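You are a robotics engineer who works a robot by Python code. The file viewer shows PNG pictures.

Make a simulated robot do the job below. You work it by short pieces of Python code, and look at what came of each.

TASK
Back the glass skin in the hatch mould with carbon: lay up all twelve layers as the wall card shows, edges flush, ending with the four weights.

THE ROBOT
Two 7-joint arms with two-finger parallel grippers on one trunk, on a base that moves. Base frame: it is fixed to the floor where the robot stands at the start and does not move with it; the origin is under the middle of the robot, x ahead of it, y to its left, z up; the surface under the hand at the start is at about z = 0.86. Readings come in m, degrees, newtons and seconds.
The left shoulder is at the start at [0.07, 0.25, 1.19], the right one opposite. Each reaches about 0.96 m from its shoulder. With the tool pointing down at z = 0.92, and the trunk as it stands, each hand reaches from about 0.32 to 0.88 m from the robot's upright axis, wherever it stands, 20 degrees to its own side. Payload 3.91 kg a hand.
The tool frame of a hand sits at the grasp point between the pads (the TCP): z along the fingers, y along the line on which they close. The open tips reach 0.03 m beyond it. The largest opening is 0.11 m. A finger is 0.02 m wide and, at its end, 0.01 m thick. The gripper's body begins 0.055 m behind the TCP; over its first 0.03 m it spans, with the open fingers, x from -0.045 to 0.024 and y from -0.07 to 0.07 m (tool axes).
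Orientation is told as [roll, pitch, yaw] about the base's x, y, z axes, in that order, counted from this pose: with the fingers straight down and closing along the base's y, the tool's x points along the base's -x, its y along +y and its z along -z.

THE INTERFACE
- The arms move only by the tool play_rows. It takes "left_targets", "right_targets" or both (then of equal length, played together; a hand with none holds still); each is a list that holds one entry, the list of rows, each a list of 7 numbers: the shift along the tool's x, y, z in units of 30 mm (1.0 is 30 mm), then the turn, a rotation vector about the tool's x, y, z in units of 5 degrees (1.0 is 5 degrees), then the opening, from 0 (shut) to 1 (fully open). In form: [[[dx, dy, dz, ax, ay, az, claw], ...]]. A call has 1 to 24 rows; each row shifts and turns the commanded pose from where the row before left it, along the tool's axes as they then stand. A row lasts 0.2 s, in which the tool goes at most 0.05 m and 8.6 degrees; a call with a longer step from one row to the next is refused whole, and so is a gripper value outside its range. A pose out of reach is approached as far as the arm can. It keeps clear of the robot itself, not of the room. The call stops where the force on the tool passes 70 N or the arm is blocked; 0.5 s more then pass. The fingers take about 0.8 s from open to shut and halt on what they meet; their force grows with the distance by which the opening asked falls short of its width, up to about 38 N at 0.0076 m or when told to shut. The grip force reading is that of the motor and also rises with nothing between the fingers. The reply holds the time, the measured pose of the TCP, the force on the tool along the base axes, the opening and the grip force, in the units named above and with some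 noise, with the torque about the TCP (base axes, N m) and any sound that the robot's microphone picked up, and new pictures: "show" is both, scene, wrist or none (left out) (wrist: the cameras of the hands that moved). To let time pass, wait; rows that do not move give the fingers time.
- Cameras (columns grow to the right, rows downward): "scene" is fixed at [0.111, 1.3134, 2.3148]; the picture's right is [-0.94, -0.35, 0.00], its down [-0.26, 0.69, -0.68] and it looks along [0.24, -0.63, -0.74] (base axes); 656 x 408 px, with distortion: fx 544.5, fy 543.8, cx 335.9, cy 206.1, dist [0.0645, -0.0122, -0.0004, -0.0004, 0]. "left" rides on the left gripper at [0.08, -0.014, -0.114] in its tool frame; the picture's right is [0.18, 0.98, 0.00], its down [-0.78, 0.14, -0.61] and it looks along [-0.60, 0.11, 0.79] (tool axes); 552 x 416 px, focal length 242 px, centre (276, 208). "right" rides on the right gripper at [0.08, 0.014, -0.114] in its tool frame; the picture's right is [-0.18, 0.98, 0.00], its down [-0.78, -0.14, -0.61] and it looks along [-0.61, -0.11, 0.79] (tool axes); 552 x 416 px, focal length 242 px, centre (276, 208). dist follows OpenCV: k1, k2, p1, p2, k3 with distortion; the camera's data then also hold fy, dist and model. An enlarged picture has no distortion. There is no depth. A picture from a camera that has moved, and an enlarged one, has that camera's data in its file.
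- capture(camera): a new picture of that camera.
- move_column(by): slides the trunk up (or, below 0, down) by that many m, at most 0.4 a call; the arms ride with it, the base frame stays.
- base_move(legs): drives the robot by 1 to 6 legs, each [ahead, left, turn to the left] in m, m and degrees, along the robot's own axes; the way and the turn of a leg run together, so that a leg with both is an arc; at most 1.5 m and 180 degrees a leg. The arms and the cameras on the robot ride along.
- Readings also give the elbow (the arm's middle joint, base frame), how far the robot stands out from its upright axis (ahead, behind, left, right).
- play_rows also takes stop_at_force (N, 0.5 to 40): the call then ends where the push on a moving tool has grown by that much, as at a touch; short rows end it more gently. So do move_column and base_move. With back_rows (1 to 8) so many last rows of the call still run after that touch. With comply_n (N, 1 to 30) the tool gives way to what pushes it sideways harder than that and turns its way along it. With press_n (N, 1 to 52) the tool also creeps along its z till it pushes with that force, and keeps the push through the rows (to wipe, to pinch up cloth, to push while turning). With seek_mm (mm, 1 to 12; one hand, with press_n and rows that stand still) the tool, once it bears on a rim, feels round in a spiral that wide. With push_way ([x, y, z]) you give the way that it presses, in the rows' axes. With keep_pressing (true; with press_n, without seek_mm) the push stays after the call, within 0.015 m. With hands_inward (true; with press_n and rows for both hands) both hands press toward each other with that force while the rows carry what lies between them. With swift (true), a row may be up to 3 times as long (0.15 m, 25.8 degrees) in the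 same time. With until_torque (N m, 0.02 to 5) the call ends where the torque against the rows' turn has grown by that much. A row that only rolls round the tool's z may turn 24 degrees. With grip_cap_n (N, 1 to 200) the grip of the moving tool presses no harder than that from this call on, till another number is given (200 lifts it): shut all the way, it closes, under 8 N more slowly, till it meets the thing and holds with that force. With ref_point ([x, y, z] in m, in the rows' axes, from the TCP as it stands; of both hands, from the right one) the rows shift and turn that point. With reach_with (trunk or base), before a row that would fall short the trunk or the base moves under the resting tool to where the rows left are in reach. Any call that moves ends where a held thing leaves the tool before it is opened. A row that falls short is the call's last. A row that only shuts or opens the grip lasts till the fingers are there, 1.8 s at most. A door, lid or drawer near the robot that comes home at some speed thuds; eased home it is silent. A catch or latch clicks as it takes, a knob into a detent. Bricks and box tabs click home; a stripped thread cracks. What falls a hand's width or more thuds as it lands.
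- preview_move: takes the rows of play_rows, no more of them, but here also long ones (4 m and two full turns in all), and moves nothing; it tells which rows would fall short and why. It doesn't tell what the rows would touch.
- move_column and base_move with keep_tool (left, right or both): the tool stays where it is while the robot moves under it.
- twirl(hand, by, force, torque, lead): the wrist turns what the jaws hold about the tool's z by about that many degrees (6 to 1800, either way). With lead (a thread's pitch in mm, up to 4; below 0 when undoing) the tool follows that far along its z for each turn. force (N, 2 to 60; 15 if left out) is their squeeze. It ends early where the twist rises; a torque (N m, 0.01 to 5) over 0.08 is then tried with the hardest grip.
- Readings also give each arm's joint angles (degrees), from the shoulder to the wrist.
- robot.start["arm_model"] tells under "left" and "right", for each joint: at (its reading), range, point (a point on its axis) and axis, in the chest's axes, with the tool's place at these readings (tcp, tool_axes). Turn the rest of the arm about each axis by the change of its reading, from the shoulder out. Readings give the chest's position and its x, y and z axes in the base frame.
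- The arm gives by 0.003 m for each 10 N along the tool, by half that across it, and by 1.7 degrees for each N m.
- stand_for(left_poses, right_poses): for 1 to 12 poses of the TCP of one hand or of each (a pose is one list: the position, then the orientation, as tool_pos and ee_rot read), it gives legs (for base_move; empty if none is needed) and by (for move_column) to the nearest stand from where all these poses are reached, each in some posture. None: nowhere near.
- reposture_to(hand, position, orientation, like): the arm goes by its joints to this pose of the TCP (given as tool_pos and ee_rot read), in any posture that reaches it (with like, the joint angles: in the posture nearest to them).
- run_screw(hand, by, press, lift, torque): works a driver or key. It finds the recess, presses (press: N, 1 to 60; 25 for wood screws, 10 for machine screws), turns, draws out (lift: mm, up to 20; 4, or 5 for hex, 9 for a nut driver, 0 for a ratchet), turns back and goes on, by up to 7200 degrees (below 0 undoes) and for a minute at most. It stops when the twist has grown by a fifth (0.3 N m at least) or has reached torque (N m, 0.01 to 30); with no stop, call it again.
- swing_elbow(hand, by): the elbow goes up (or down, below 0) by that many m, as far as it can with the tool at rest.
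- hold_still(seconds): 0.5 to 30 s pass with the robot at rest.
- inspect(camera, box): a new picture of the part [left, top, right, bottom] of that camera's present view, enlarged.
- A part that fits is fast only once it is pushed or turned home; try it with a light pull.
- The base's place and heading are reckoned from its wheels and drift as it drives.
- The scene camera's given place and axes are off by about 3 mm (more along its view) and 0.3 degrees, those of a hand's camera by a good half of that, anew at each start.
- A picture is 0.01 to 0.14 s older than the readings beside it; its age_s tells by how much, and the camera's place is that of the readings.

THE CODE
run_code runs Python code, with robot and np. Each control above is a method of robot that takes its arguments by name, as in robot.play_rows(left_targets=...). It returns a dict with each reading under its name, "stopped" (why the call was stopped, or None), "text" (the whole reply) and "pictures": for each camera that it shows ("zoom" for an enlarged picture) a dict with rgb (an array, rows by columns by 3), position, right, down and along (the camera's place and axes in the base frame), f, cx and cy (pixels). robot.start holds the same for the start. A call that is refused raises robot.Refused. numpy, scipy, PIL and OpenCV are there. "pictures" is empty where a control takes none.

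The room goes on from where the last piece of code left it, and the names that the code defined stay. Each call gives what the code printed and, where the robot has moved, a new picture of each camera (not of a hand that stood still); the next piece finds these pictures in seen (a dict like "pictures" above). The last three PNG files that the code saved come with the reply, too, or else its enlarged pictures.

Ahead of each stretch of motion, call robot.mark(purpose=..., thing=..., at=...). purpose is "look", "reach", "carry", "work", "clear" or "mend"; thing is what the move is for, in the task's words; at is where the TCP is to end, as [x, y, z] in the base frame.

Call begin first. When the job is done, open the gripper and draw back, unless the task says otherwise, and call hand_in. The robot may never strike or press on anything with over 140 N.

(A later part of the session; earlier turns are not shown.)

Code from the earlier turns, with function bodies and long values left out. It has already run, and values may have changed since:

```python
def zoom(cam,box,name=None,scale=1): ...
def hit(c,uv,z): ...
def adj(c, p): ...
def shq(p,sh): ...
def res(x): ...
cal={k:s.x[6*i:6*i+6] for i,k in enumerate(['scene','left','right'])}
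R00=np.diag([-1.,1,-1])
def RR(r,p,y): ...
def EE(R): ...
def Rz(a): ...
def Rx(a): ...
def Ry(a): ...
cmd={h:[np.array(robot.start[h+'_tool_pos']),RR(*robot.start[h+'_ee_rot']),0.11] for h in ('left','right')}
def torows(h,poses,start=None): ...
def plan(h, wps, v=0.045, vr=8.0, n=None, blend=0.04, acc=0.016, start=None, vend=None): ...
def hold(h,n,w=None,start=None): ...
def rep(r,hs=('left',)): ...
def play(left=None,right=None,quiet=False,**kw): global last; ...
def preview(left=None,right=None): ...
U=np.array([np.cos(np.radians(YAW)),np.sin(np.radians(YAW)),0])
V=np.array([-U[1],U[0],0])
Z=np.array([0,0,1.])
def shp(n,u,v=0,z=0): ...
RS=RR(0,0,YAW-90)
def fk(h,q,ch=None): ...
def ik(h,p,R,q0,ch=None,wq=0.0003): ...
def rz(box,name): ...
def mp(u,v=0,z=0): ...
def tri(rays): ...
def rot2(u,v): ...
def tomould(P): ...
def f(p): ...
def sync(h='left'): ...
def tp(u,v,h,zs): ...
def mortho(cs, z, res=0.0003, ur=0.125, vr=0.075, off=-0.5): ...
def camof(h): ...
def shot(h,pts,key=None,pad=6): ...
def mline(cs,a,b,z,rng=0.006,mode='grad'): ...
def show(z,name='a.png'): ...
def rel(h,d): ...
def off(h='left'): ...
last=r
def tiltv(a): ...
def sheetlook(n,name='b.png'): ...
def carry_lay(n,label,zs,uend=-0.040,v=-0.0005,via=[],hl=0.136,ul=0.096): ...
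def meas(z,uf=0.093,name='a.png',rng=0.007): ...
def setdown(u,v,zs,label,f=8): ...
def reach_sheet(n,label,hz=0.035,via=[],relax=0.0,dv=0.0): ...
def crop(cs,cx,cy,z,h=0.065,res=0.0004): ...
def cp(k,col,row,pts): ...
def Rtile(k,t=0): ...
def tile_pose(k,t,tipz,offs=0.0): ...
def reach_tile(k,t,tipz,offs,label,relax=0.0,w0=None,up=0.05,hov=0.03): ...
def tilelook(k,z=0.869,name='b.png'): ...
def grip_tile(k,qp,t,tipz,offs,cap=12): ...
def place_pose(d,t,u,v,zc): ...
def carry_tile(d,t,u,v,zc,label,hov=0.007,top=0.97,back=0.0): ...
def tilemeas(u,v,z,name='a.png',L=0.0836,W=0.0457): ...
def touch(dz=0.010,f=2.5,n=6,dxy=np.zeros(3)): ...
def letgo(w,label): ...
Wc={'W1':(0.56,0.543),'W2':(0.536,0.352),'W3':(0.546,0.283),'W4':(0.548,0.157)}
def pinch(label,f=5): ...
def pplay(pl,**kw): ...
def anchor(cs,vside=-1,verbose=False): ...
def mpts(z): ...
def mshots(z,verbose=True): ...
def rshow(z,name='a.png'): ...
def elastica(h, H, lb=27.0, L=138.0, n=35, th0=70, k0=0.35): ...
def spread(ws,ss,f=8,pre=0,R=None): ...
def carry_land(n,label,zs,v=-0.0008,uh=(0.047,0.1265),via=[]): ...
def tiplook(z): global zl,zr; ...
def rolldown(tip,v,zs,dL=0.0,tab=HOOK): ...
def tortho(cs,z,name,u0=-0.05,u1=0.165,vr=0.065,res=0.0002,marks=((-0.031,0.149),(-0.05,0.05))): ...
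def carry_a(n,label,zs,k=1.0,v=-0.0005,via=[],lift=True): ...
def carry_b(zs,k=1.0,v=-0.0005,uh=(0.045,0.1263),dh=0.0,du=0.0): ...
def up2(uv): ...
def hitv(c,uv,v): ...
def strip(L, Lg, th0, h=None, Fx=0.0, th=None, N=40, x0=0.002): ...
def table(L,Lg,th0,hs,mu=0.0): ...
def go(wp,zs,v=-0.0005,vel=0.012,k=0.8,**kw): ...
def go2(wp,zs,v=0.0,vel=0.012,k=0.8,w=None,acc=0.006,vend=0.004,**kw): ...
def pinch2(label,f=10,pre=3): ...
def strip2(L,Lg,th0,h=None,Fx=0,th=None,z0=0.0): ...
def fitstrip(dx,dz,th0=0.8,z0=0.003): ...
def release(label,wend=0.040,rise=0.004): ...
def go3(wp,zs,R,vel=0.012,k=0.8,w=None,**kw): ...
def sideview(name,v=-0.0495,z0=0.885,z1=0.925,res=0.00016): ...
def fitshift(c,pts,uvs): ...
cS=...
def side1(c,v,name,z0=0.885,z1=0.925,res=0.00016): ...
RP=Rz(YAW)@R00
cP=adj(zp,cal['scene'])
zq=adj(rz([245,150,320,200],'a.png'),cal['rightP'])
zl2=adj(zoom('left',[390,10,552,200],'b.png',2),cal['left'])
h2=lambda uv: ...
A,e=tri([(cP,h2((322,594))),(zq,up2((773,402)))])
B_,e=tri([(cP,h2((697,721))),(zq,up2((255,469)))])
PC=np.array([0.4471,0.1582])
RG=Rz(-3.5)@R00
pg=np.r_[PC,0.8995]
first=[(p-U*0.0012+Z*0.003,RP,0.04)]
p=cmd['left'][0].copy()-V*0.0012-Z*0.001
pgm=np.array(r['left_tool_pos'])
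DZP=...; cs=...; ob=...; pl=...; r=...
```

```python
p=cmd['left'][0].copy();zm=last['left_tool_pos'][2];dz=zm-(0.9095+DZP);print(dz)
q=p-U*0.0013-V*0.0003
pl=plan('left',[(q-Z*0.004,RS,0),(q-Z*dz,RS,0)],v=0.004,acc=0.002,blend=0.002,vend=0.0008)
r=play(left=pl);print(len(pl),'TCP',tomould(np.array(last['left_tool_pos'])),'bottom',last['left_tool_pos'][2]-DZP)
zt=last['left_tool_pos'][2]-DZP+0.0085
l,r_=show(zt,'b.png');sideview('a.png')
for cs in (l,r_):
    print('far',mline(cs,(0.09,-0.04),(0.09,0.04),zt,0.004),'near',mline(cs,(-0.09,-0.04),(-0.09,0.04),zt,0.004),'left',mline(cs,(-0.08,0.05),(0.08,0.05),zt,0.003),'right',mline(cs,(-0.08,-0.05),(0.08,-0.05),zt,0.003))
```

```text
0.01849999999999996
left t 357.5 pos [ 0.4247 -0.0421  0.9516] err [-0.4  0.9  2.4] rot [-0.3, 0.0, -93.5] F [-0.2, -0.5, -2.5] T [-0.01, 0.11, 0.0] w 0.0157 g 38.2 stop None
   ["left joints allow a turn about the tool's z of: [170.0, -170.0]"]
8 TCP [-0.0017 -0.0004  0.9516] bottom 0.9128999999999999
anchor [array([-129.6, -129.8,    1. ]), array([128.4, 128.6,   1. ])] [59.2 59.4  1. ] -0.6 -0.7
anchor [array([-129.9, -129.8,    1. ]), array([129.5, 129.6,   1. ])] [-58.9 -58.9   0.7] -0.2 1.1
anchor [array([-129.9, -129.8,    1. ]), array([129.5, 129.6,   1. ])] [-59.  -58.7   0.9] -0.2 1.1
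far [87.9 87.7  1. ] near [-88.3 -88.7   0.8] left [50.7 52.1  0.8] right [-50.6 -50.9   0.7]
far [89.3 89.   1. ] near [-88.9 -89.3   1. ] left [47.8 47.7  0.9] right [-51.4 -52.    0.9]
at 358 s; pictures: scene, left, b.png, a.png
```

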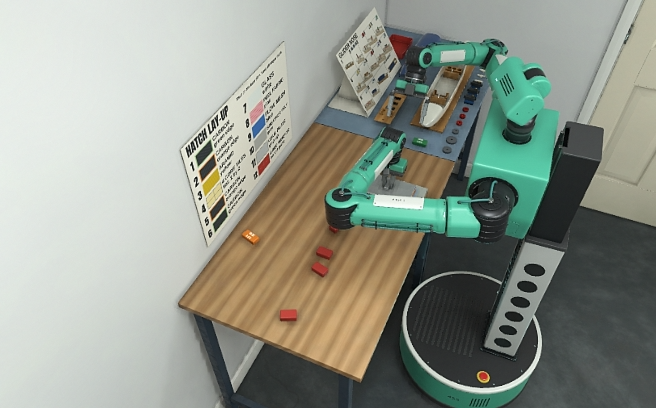

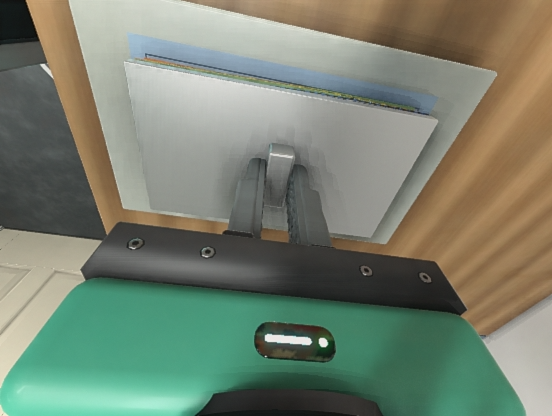

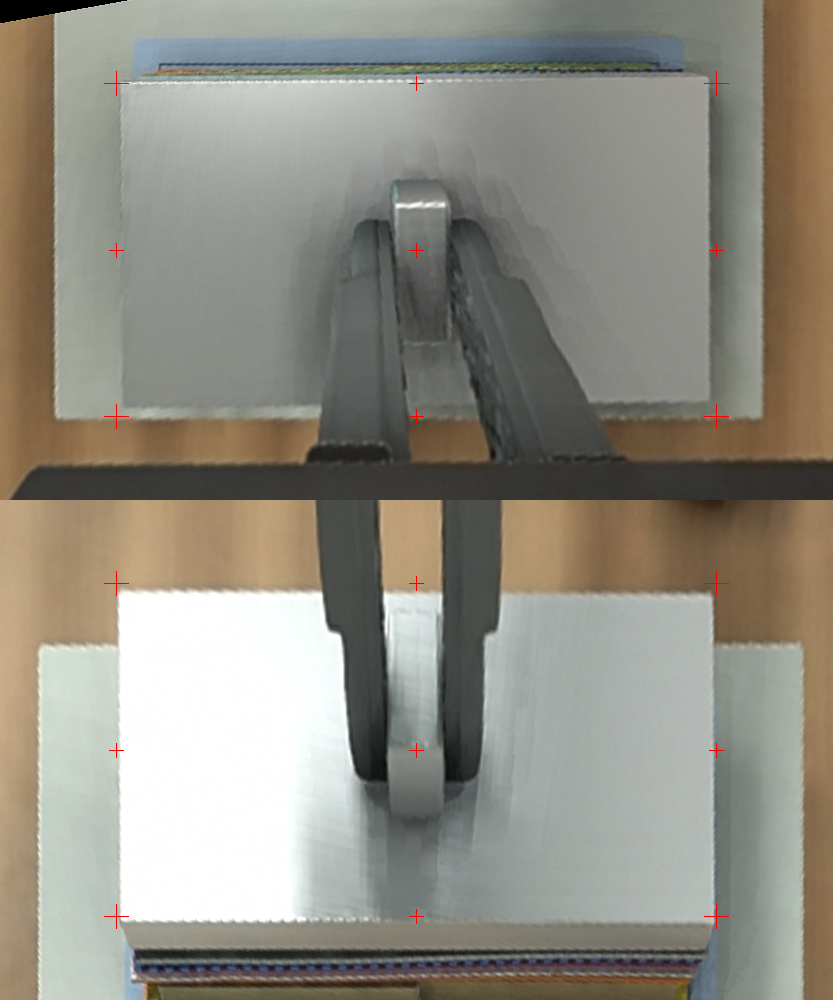

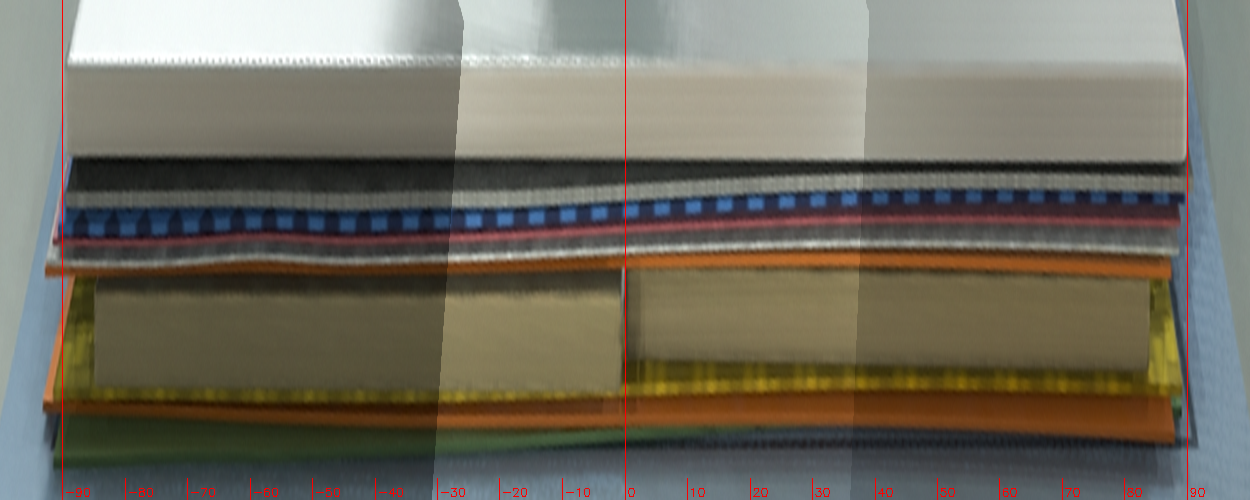

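```python
p=cmd['left'][0].copy()
r=play(left=[(p-Z*dz,RS,0) for dz in (0.0012,0.0024,0.0034,0.004,0.004)]);print('TCP',tomould(np.array(last['left_tool_pos'])),'bottom',last['left_tool_pos'][2]-DZP)
sideview('a.png')
print(Wc)
zw=zoom('scene',[270,235,350,330],'b.png',2)
```

```text
left t 358.8 pos [ 0.424  -0.0434  0.9484] err [-1.1 -0.4  3.2] rot [-0.2, -0.1, -93.5] F [-2.1, 0.9, 3.5] T [-0.01, 0.0, 0.0] w 0.0157 g 37.9 stop None
   ["left joints allow a turn about the tool's z of: [170.0, -170.0]"]
TCP [-0.0023 -0.0017  0.9484] bottom 0.9097
anchor [array([-130. , -129.9,    1. ]), array([129.6, 129.6,   1. ])] [-59.  -58.5   0.7] -0.2 1.2
{'W1': (0.56, 0.543), 'W2': (0.536, 0.352), 'W3': (0.546, 0.283), 'W4': (0.548, 0.157)}
at 359 s; pictures: scene, a.png, b.png
```

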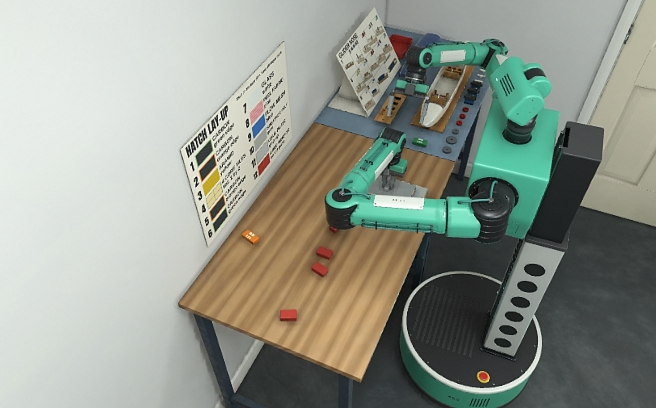

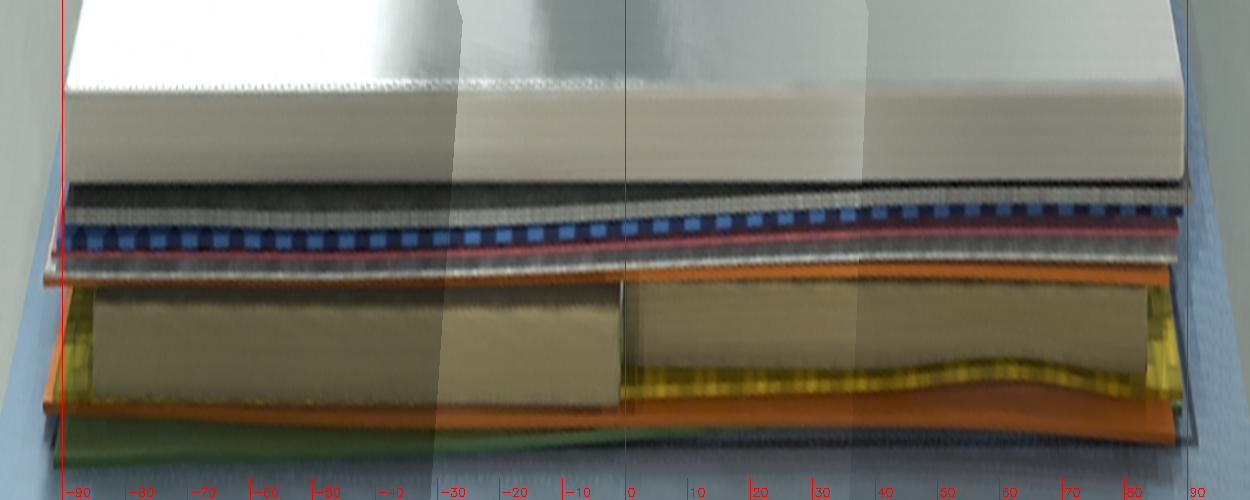

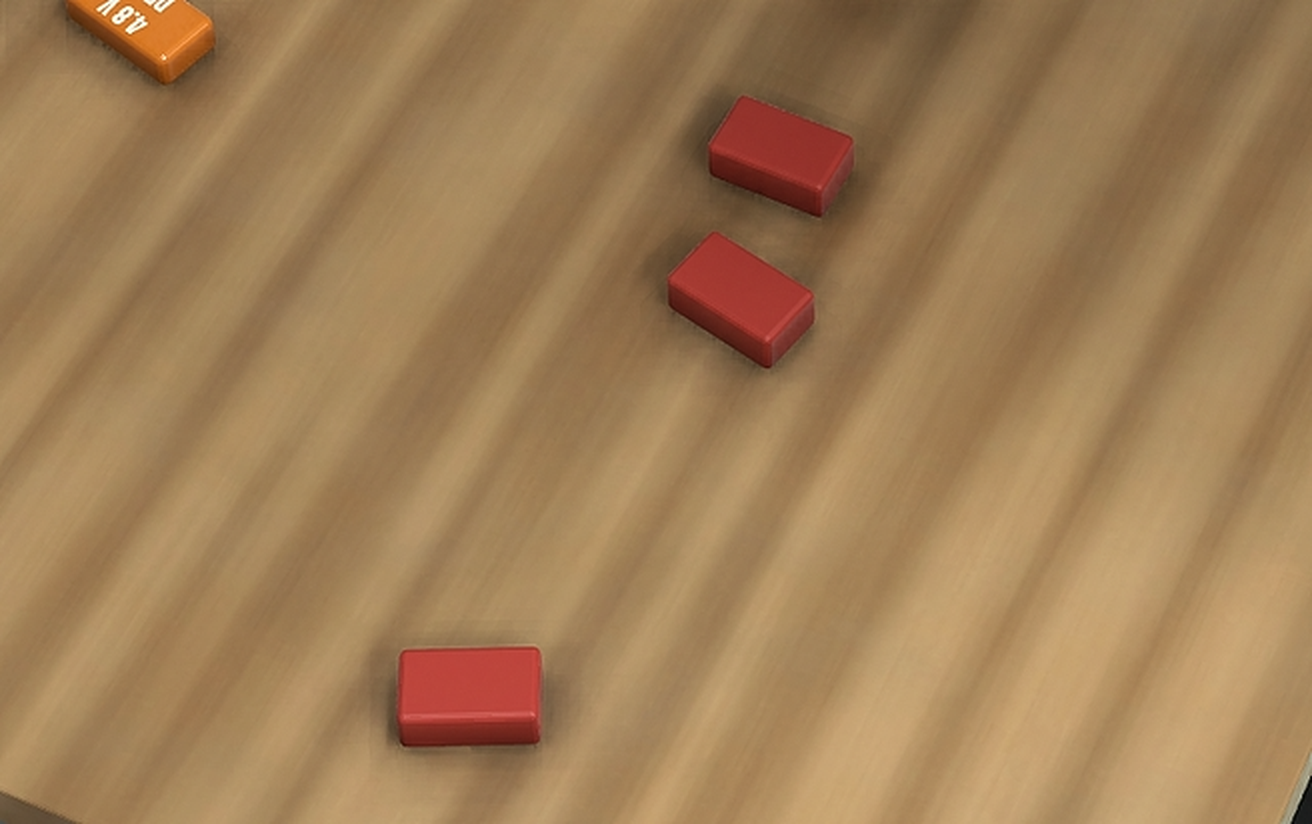

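```python
cW=adj(zw,cal['scene']);cW['position']=cS['position']
Wp={}
def wpose(c,uvs,z):
    P=np.array([hit(c,uv,z) for uv in uvs]);e=[P[(i+1)%4]-P[i] for i in range(4)]
    a=(e[0]-e[2])/2;b=(e[1]-e[3])/2
    if np.linalg.norm(a)<np.linalg.norm(b): a,b=b,a
    y=(np.degrees(np.arctan2(a[1],a[0]))+90)%180-90
    return P.mean(0)[:2],y,np.linalg.norm(a),np.linalg.norm(b)
for k,uvs in {'W3':[(743,95),(855,137),(820,189),(708,146)],'W2':[(716,232),(815,293),(769,341),(668,277)],'W1':[(399,649),(541,646),(542,713),(398,716)]}.items():
    Wp[k]=wpose(cW,[h2(u) for u in uvs],0.881);print(k,Wp[k])
for t,b in [((708,146),(709,174)),((820,189),(821,217)),((398,716),(400,746))]:
    pb=hit(cW,h2(b),0.861);print(pb,[ (z,np.round(1000*(hit(cW,h2(t),z)-pb)[:2],1)) for z in (0.879,0.881,0.883)])
r_=anchor(shot('right',mpts(0.90),'rightP'),-1,True)
zq=adj(rz([225,145,275,185],'a.png'),cal['rightP']);zq['position']=r_[0]['position']
```

```text
W3 (array([0.5449, 0.2856]), np.float64(-4.96935322027997), np.float64(0.048068215218198734), np.float64(0.028282673185363188))
W2 (array([0.534 , 0.3544]), np.float64(-16.66716054018002), np.float64(0.04779002247759906), np.float64(0.027521741658093894))
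W1 (array([0.5602, 0.5466]), np.float64(21.90133932627984), np.float64(0.050059394734778204), np.float64(0.02709776935065871))
[0.5714 0.2958 0.861 ] [(0.879, array([-0.2,  0.3])), (0.881, array([-0.8,  1.7])), (0.883, array([-1.5,  3.1]))]
[0.5233 0.3    0.861 ] [(0.879, array([0.1, 0.3])), (0.881, array([-0.5,  1.7])), (0.883, array([-1. ,  3.2]))]
[0.5787 0.5685 0.861 ] [(0.879, array([-0.1, -1.3])), (0.881, array([-0.8, -0.3])), (0.883, array([-1.4,  0.8]))]
anchor [array([-130. , -129.9,    1. ]), array([129.6, 129.6,   1. ])] [-59.  -58.4   0.7] -0.2 1.3
at 359 s; pictures: a.png
```

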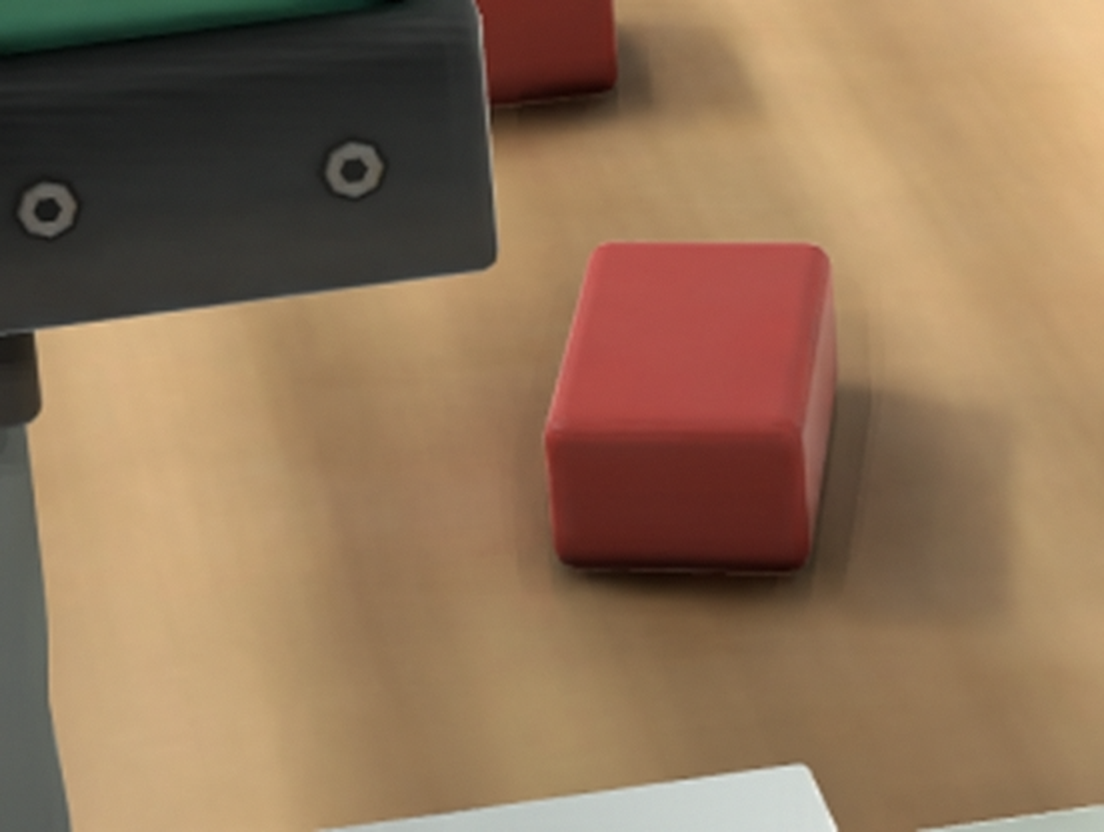

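```python
Wp['W4']=wpose(zq,[up2(u) for u in [(598,241),(826,245),(800,432),(546,428)]],0.8805);print(Wp['W4'])
def wgrasp(k):
    c,y=Wp[k][:2];R=Rz(y-90)@R00
    return np.r_[c,0.8955]-R[:,1]*0.0012,R
def reach_w(k,label,wopen,prev,top=0.992):
    pg,R=wgrasp(k);p,R0_,w=cmd['left'];p=p.copy()
    robot.mark(purpose='clear',thing=prev,at=np.r_[p[:2],top].tolist())
    r=play(left=[(p,R0_,wopen)],quiet=True)
    robot.mark(purpose='reach',thing=label,at=pg.tolist())
    ob=np.array([-0.0005,-0.0012,-0.0005])
    pl=plan('left',[(np.r_[p[:2],top],R0_,wopen),(np.r_[pg[:2],0.965]+ob,R,0.072),(pg+ob,R,0.072)],v=0.045,vr=8.0,acc=0.014,blend=0.025,vend=0.008)
    print(len(pl));r=play(left=pl)
    cs=shot('left',[np.r_[pg[:2],0.881]+np.array([a,b,0]) for a in (-0.05,0.05) for b in (-0.05,0.05)])
    tortho(cs,0.881,'a.png',u0=-0.06,u1=0.06,vr=0.05,res=0.00016,marks=((),()))
    return r
r=reach_w('W3','weight 1 of 4',0.032,'caul plate')
sideview('b.png');rz([200,50,380,195],'c.png')
```

```text
(array([0.549 , 0.1557]), np.float64(68.67004428010188), np.float64(0.04821225640924941), np.float64(0.028622038185120206))
15
left t 363.1 pos [0.5448 0.285  0.8941] err [ 1.6  0.5 -0.9] rot [0.2, -0.4, -95.5] F [0.1, -0.1, 0.2] T [0.02, 0.04, -0.01] w 0.0717 g 0.0 stop None
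   ["left joints allow a turn about the tool's z of: [130.0, -210.0]"]
anchor [array([-129.9, -129.9,    1. ]), array([129.3, 128.8,   1. ])] [-58.6 -58.7   0.6] -0.4 1.3
at 363 s; pictures: scene, left, a.png, b.png, c.png
```

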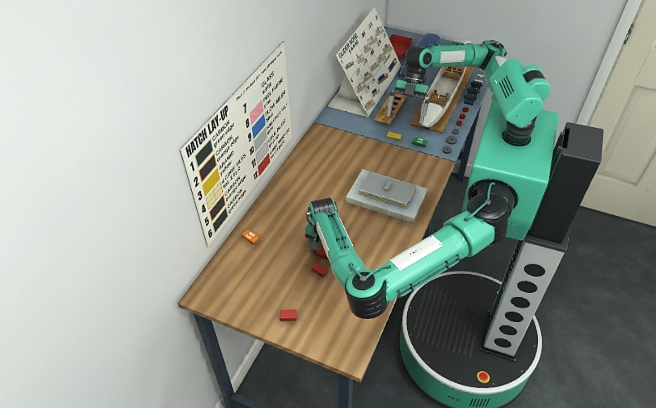

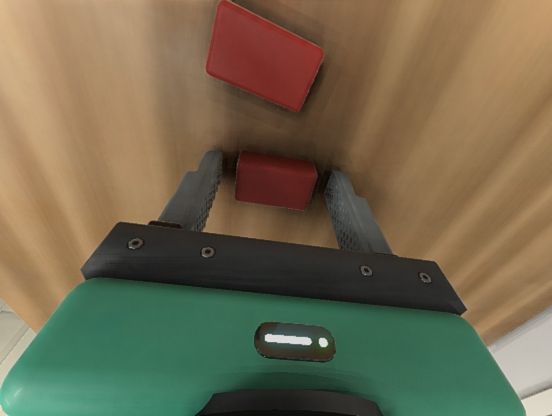

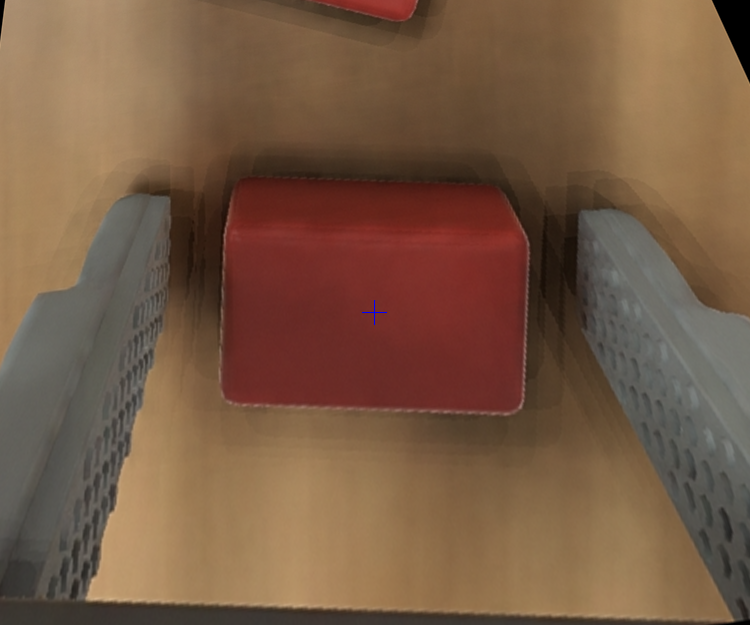

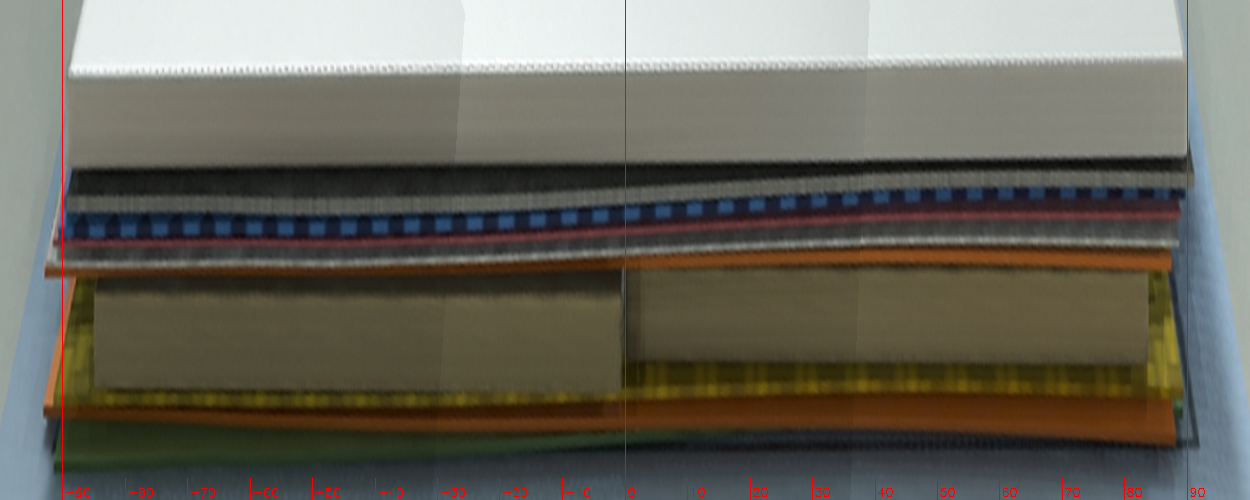

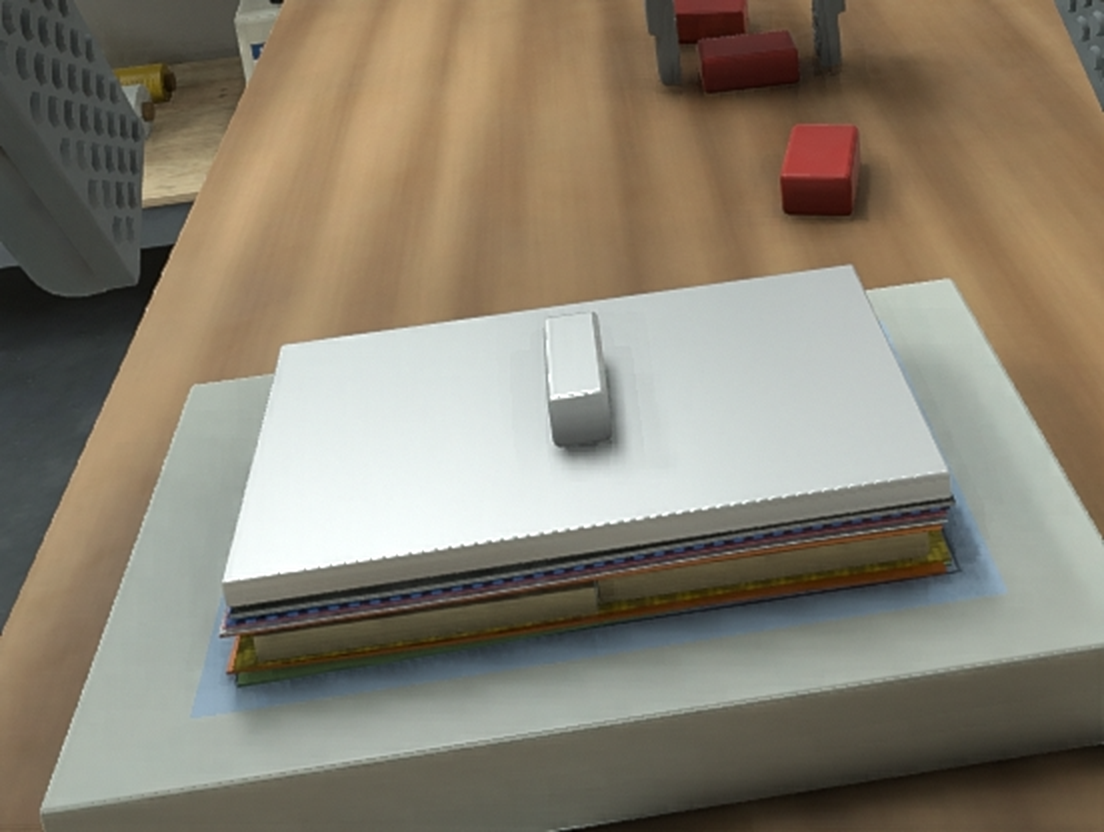

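```python
zs_=zoom('scene',[350,165,428,215],'c.png',2)
c=adj(zs_,cal['scene']);c['position']=cS['position'];side1(c,0.049,'a.png')
```

```text
at 363 s; pictures: c.png, a.png
```

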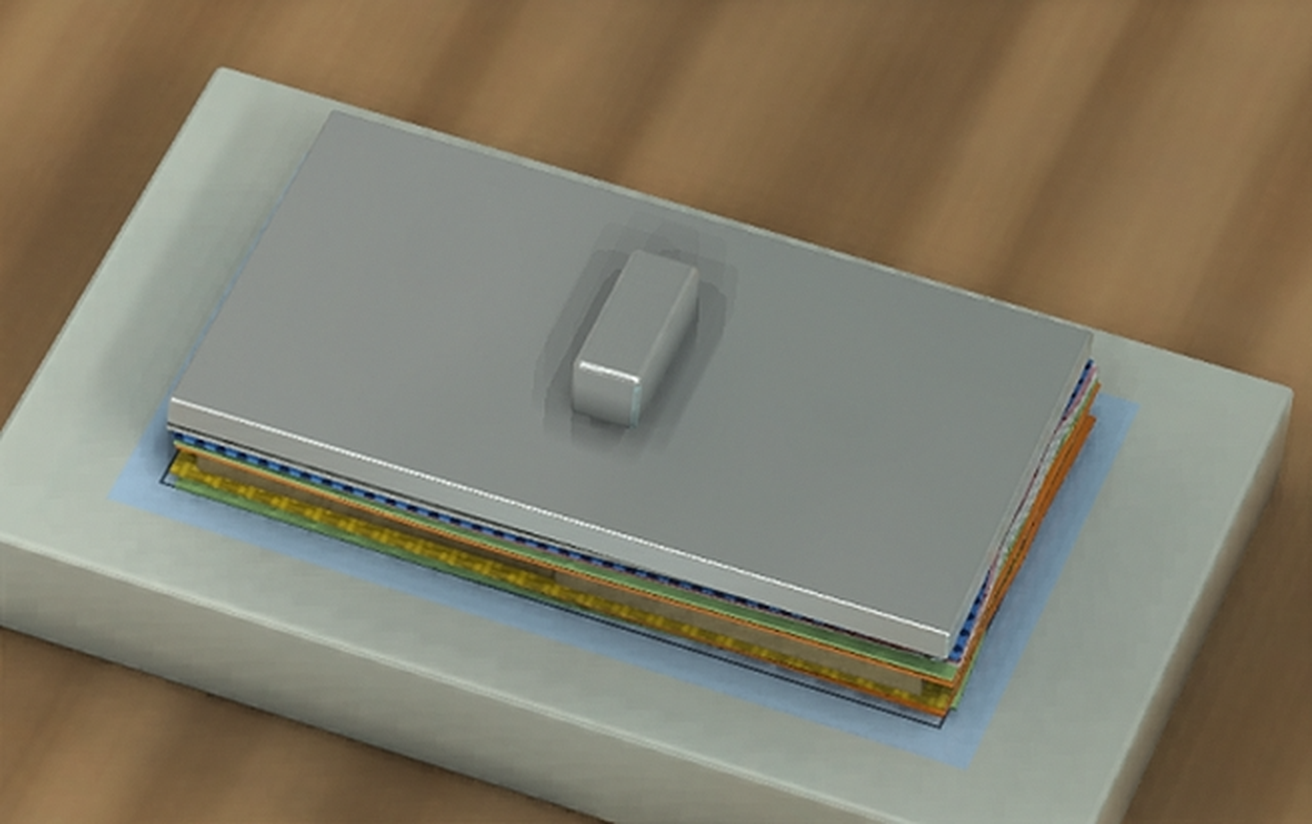

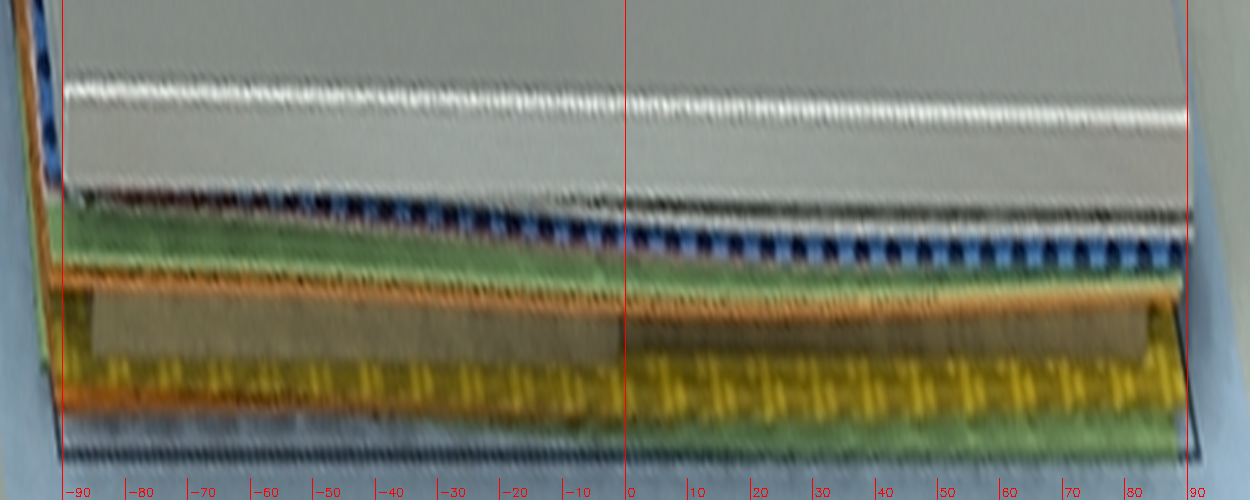

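```python
ZP=0.9192
def carry_w(label,u,v,dv=0.0,top=0.992):
    global ZP
    p,R,w=cmd['left'];p=p.copy()
    r=play(left=[(p,R,0.0)],grip_cap_n=25)
    if not 0.045<r['left_width']<0.053: print('bad grip');return r
    dz=r['left_tool_pos'][2]-0.861
    tgt=mp(u-0.0012,v-dv,ZP+dz)
    robot.mark(purpose='carry',thing=label,at=tgt.tolist())
    ob=np.array([0,-0.001,0])
    pl=plan('left',[(np.r_[p[:2],0.975],R,0),(np.r_[(tgt+V*0.09)[:2],top],RS,0),(np.r_[tgt[:2],top]+ob,RS,0),(tgt+Z*0.007+ob,RS,0)],v=0.045,vr=8.0,acc=0.013,blend=0.025,vend=0.007)
    print(len(pl));r=play(left=pl)
    if r['stopped']: return r
    o=off();p=cmd['left'][0].copy();q=tgt+o-Z*0.0012
    r=play(left=[(p+(q-p)*s,RS,0) for s in (0.4,0.7,0.9,1,1)]);print('TCP',tomould(np.array(last['left_tool_pos'])),'bottom',last['left_tool_pos'][2]-dz)
    return r
r=carry_w('weight 1 of 4',-0.052,-0.025,dv=-0.0012)
rz([200,50,380,195],'a.png');sideview('b.png')
```

```text
left t 364.3 pos [0.5458 0.2853 0.8946] err [ 2.6  0.8 -0.4] rot [-0.1, -0.1, -95.4] F [0.6, -0.6, -1.0] T [-0.01, -0.08, 0.01] w 0.0495 g 23.1 stop None
   ["left joints allow a turn about the tool's z of: [130.0, -210.0]"]
17
left t 368.1 pos [ 0.371  -0.0625  0.9602] err [-0.9  0.9  0.4] rot [-0.3, 0.0, -93.6] F [0.3, -0.4, -3.0] T [0.04, -0.02, 0.03] w 0.0496 g 23.1 stop None
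   ["left joints allow a turn about the tool's z of: [180.0, -160.0]"]
left t 369.7 pos [ 0.3738 -0.0615  0.9522] err [1.1 1.8 1. ] rot [-0.2, 0.0, -93.6] F [0.0, -0.9, -1.1] T [0.01, -0.05, -0.02] w 0.0496 g 22.9 stop None
   ["left joints allow a turn about the tool's z of: [180.0, -160.0]"]
TCP [-0.0513 -0.0228  0.9522] bottom 0.9186000000000001
anchor [array([-129.4, -129.1,    1. ]), array([131.1, 131.1,   1. ])] [-58.5 -58.4   0.8] 0.9 1.5
at 370 s; pictures: scene, left, a.png, b.png
```

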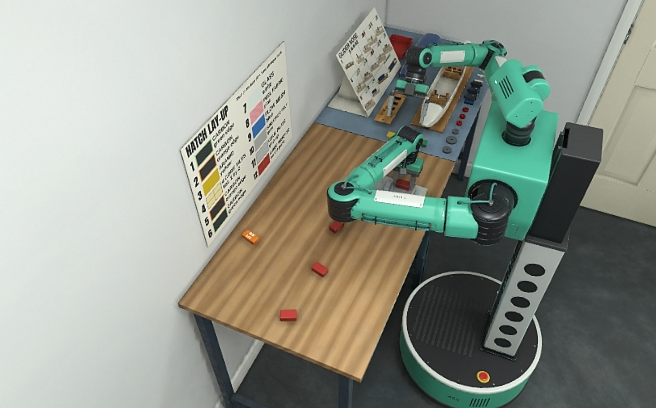

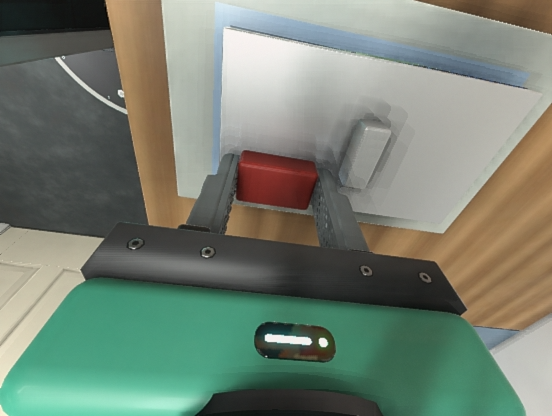

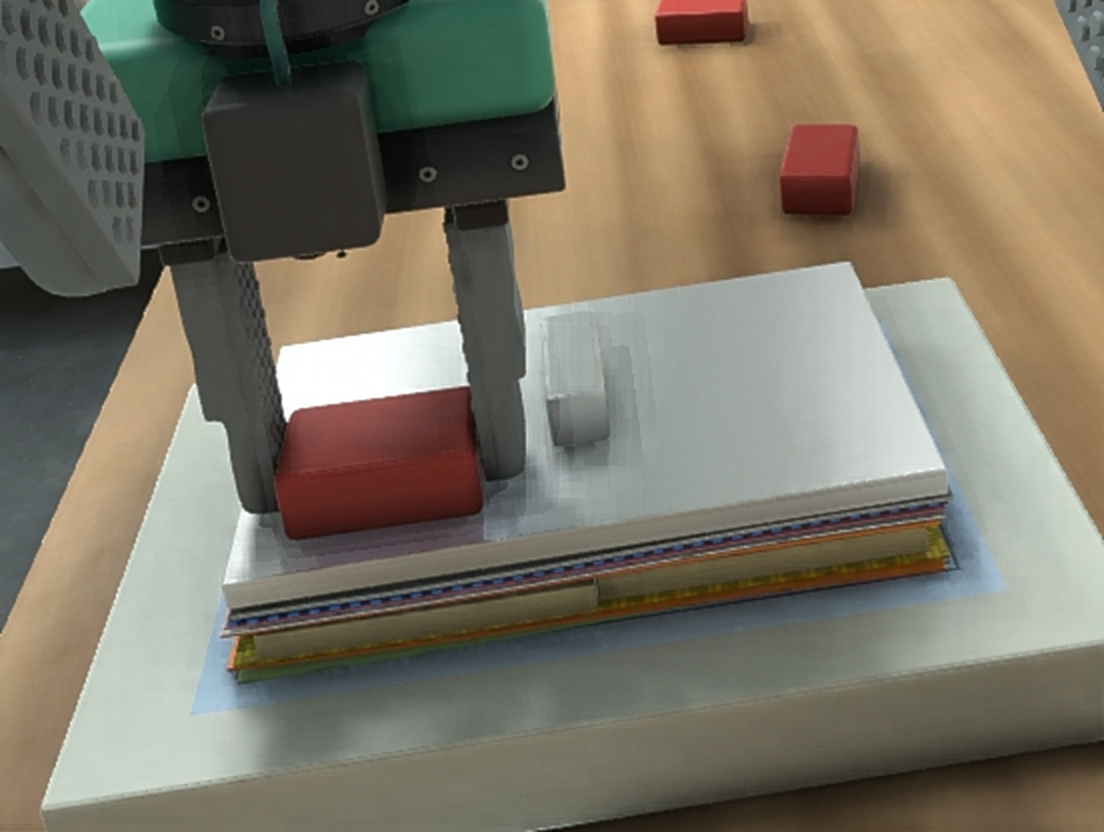

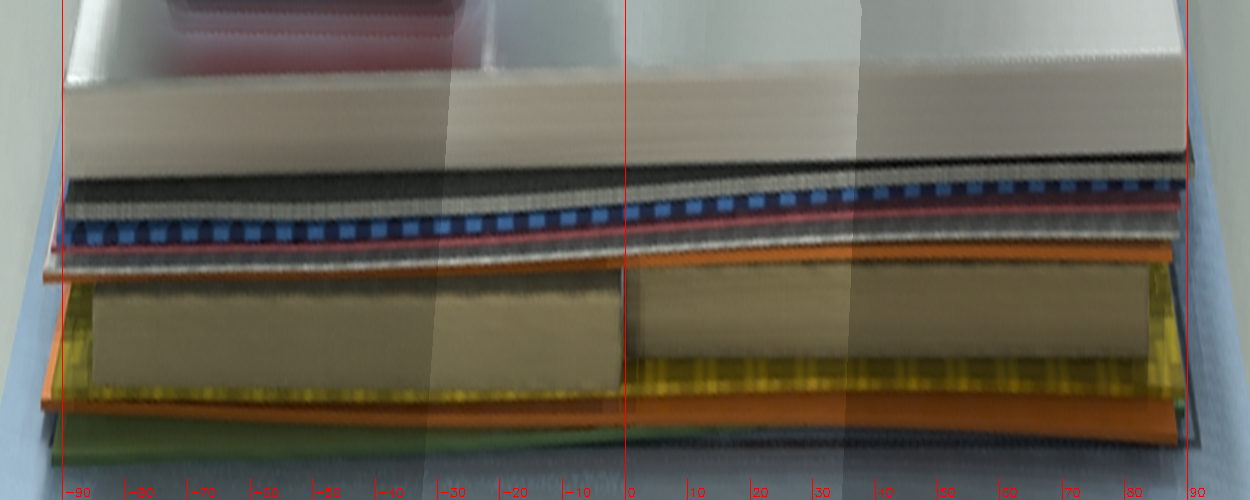

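```python
cmd['left'][0]=cmd['left'][0].copy()
r=reach_w('W2','weight 2 of 4',0.060,'weight 1 of 4',top=0.994)
rz([200,50,380,195],'c.png')
```

```text
17
left t 374.1 pos [0.5342 0.3556 0.8942] err [ 1.9  2.  -0.8] rot [-0.2, 0.1, -107.0] F [1.2, 0.2, 1.0] T [-0.01, -0.01, -0.01] w 0.0726 g 0.0 stop None
   ["left joints allow a turn about the tool's z of: [110.0, -230.0]"]
at 374 s; pictures: scene, left, a.png, c.png
```

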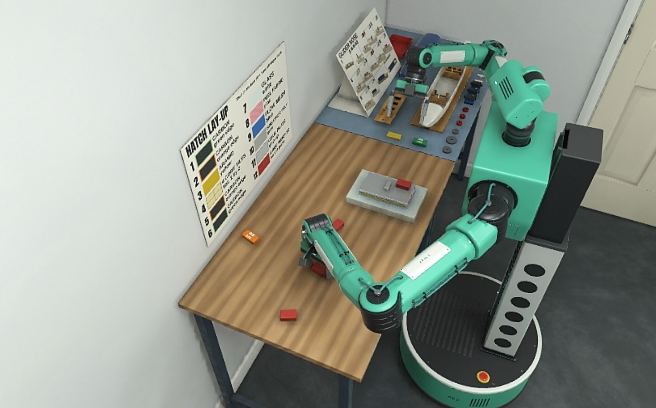

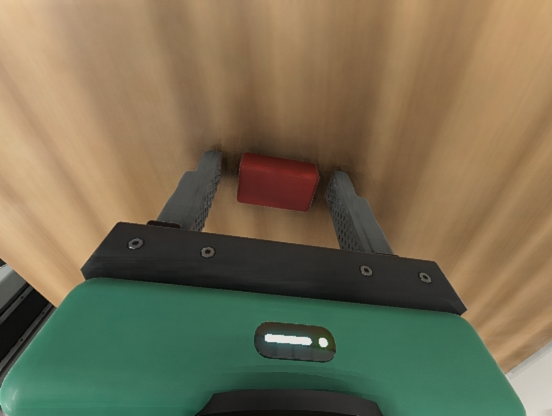

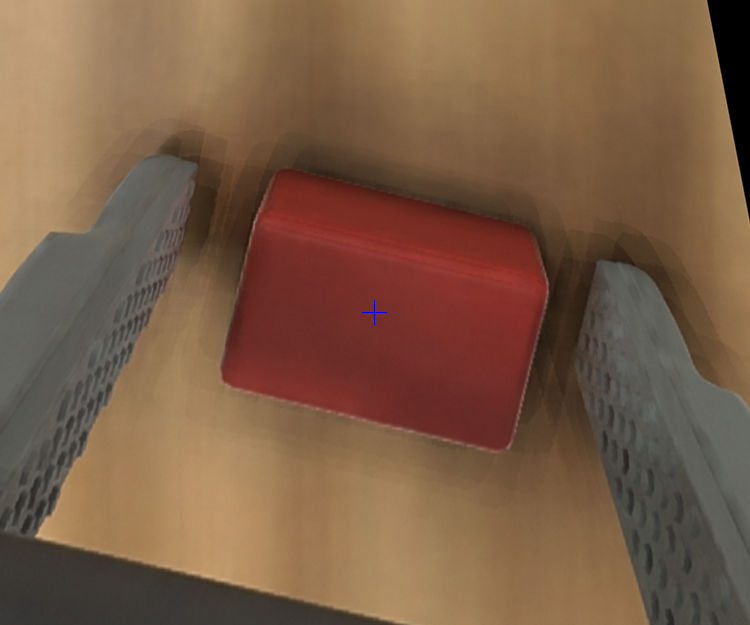

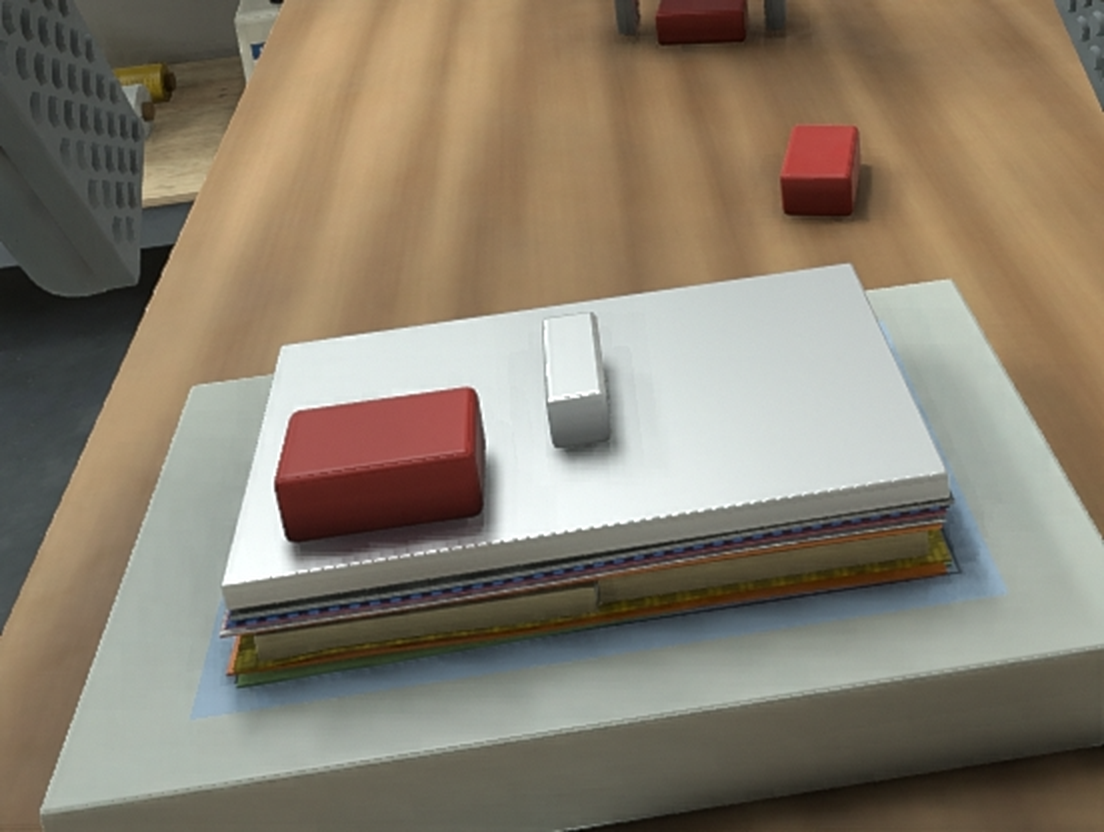

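```python
ZP=0.9188
r=carry_w('weight 2 of 4',0.051,0.025,dv=-0.0015)
rz([200,50,380,195],'a.png')
```

```text
left t 375.8 pos [0.5341 0.3552 0.8946] err [ 1.8  1.6 -0.4] rot [0.0, -0.1, -107.0] F [-0.2, 0.3, 0.0] T [0.02, 0.0, 0.03] w 0.0497 g 22.8 stop None
   ["left joints allow a turn about the tool's z of: [110.0, -230.0]"]
16
left t 379.9 pos [ 0.4772 -0.017   0.9601] err [-0.5  2.3  0.7] rot [-0.1, -0.2, -93.7] F [-0.6, -0.4, -2.7] T [0.0, -0.03, -0.02] w 0.0497 g 22.0 stop None
   ["left joints allow a turn about the tool's z of: [160.0, -170.0]"]
left t 381.0 pos [ 0.4782 -0.0195  0.9511] err [0.  1.1 0.6] rot [-0.2, -0.2, -93.7] F [-0.7, -0.1, 1.0] T [-0.05, 0.08, 0.03] w 0.0497 g 22.3 stop None
   ["left joints allow a turn about the tool's z of: [160.0, -180.0]"]
TCP [0.0504 0.0254 0.9511] bottom 0.9175
at 381 s; pictures: scene, left, a.png
```

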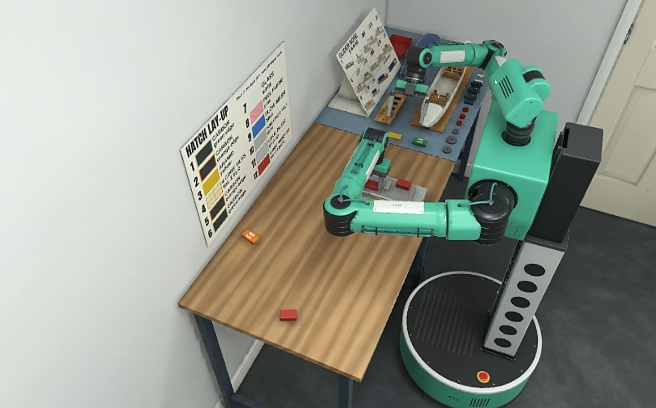

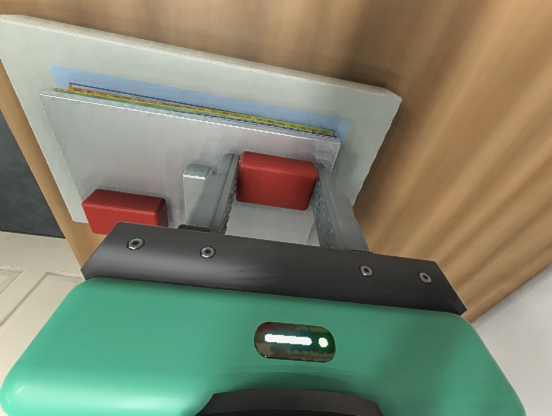

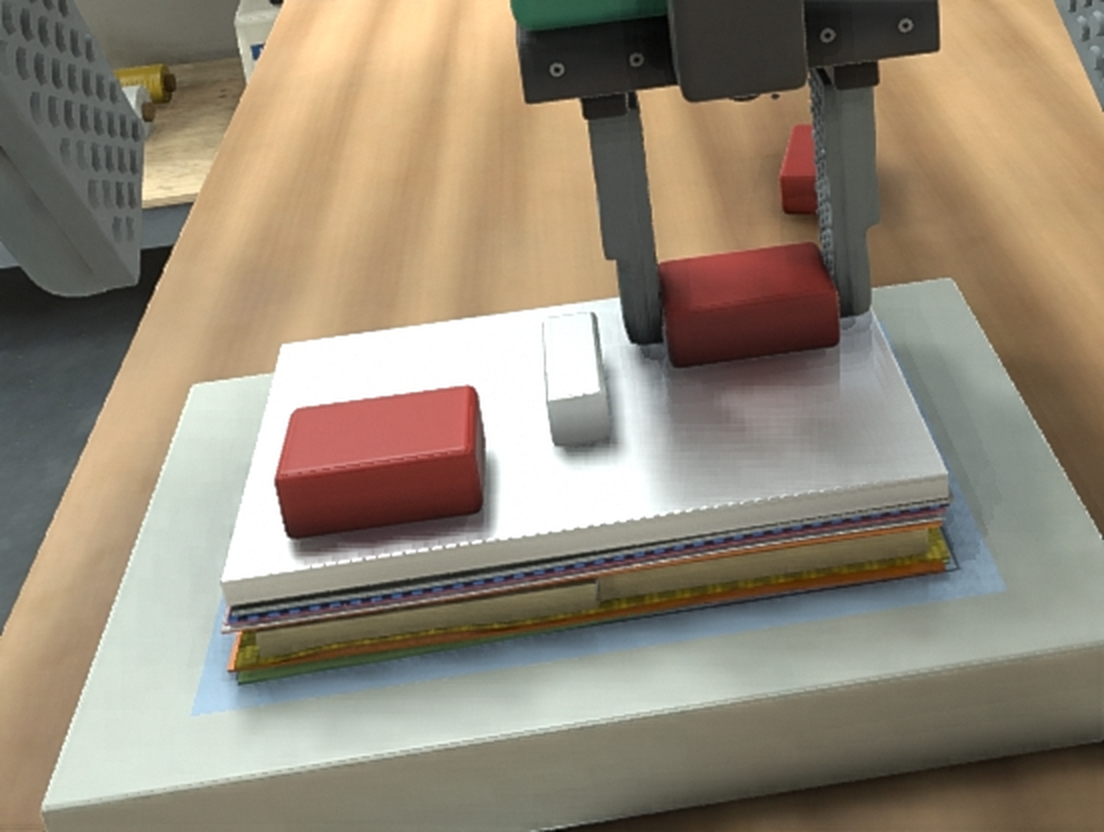

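```python
r=reach_w('W1','weight 3 of 4',0.059,'weight 2 of 4',top=0.994)
rz([200,50,380,195],'c.png');sideview('b.png')
```

```text
20
left t 386.6 pos [0.5625 0.5462 0.894 ] err [ 4.   1.3 -1. ] rot [-0.3, 0.1, -68.7] F [-0.1, -0.3, -0.2] T [0.03, 0.0, -0.03] w 0.0715 g 0.0 stop None
   ["left joints allow a turn about the tool's z of: [120.0, -220.0]"]
anchor [array([-127.6, -127.3,    1. ]), array([131.7, 131.2,   1. ])] [-58.7 -59.1   0.7] 2.0 1.1
at 387 s; pictures: scene, left, a.png, c.png, b.png
```

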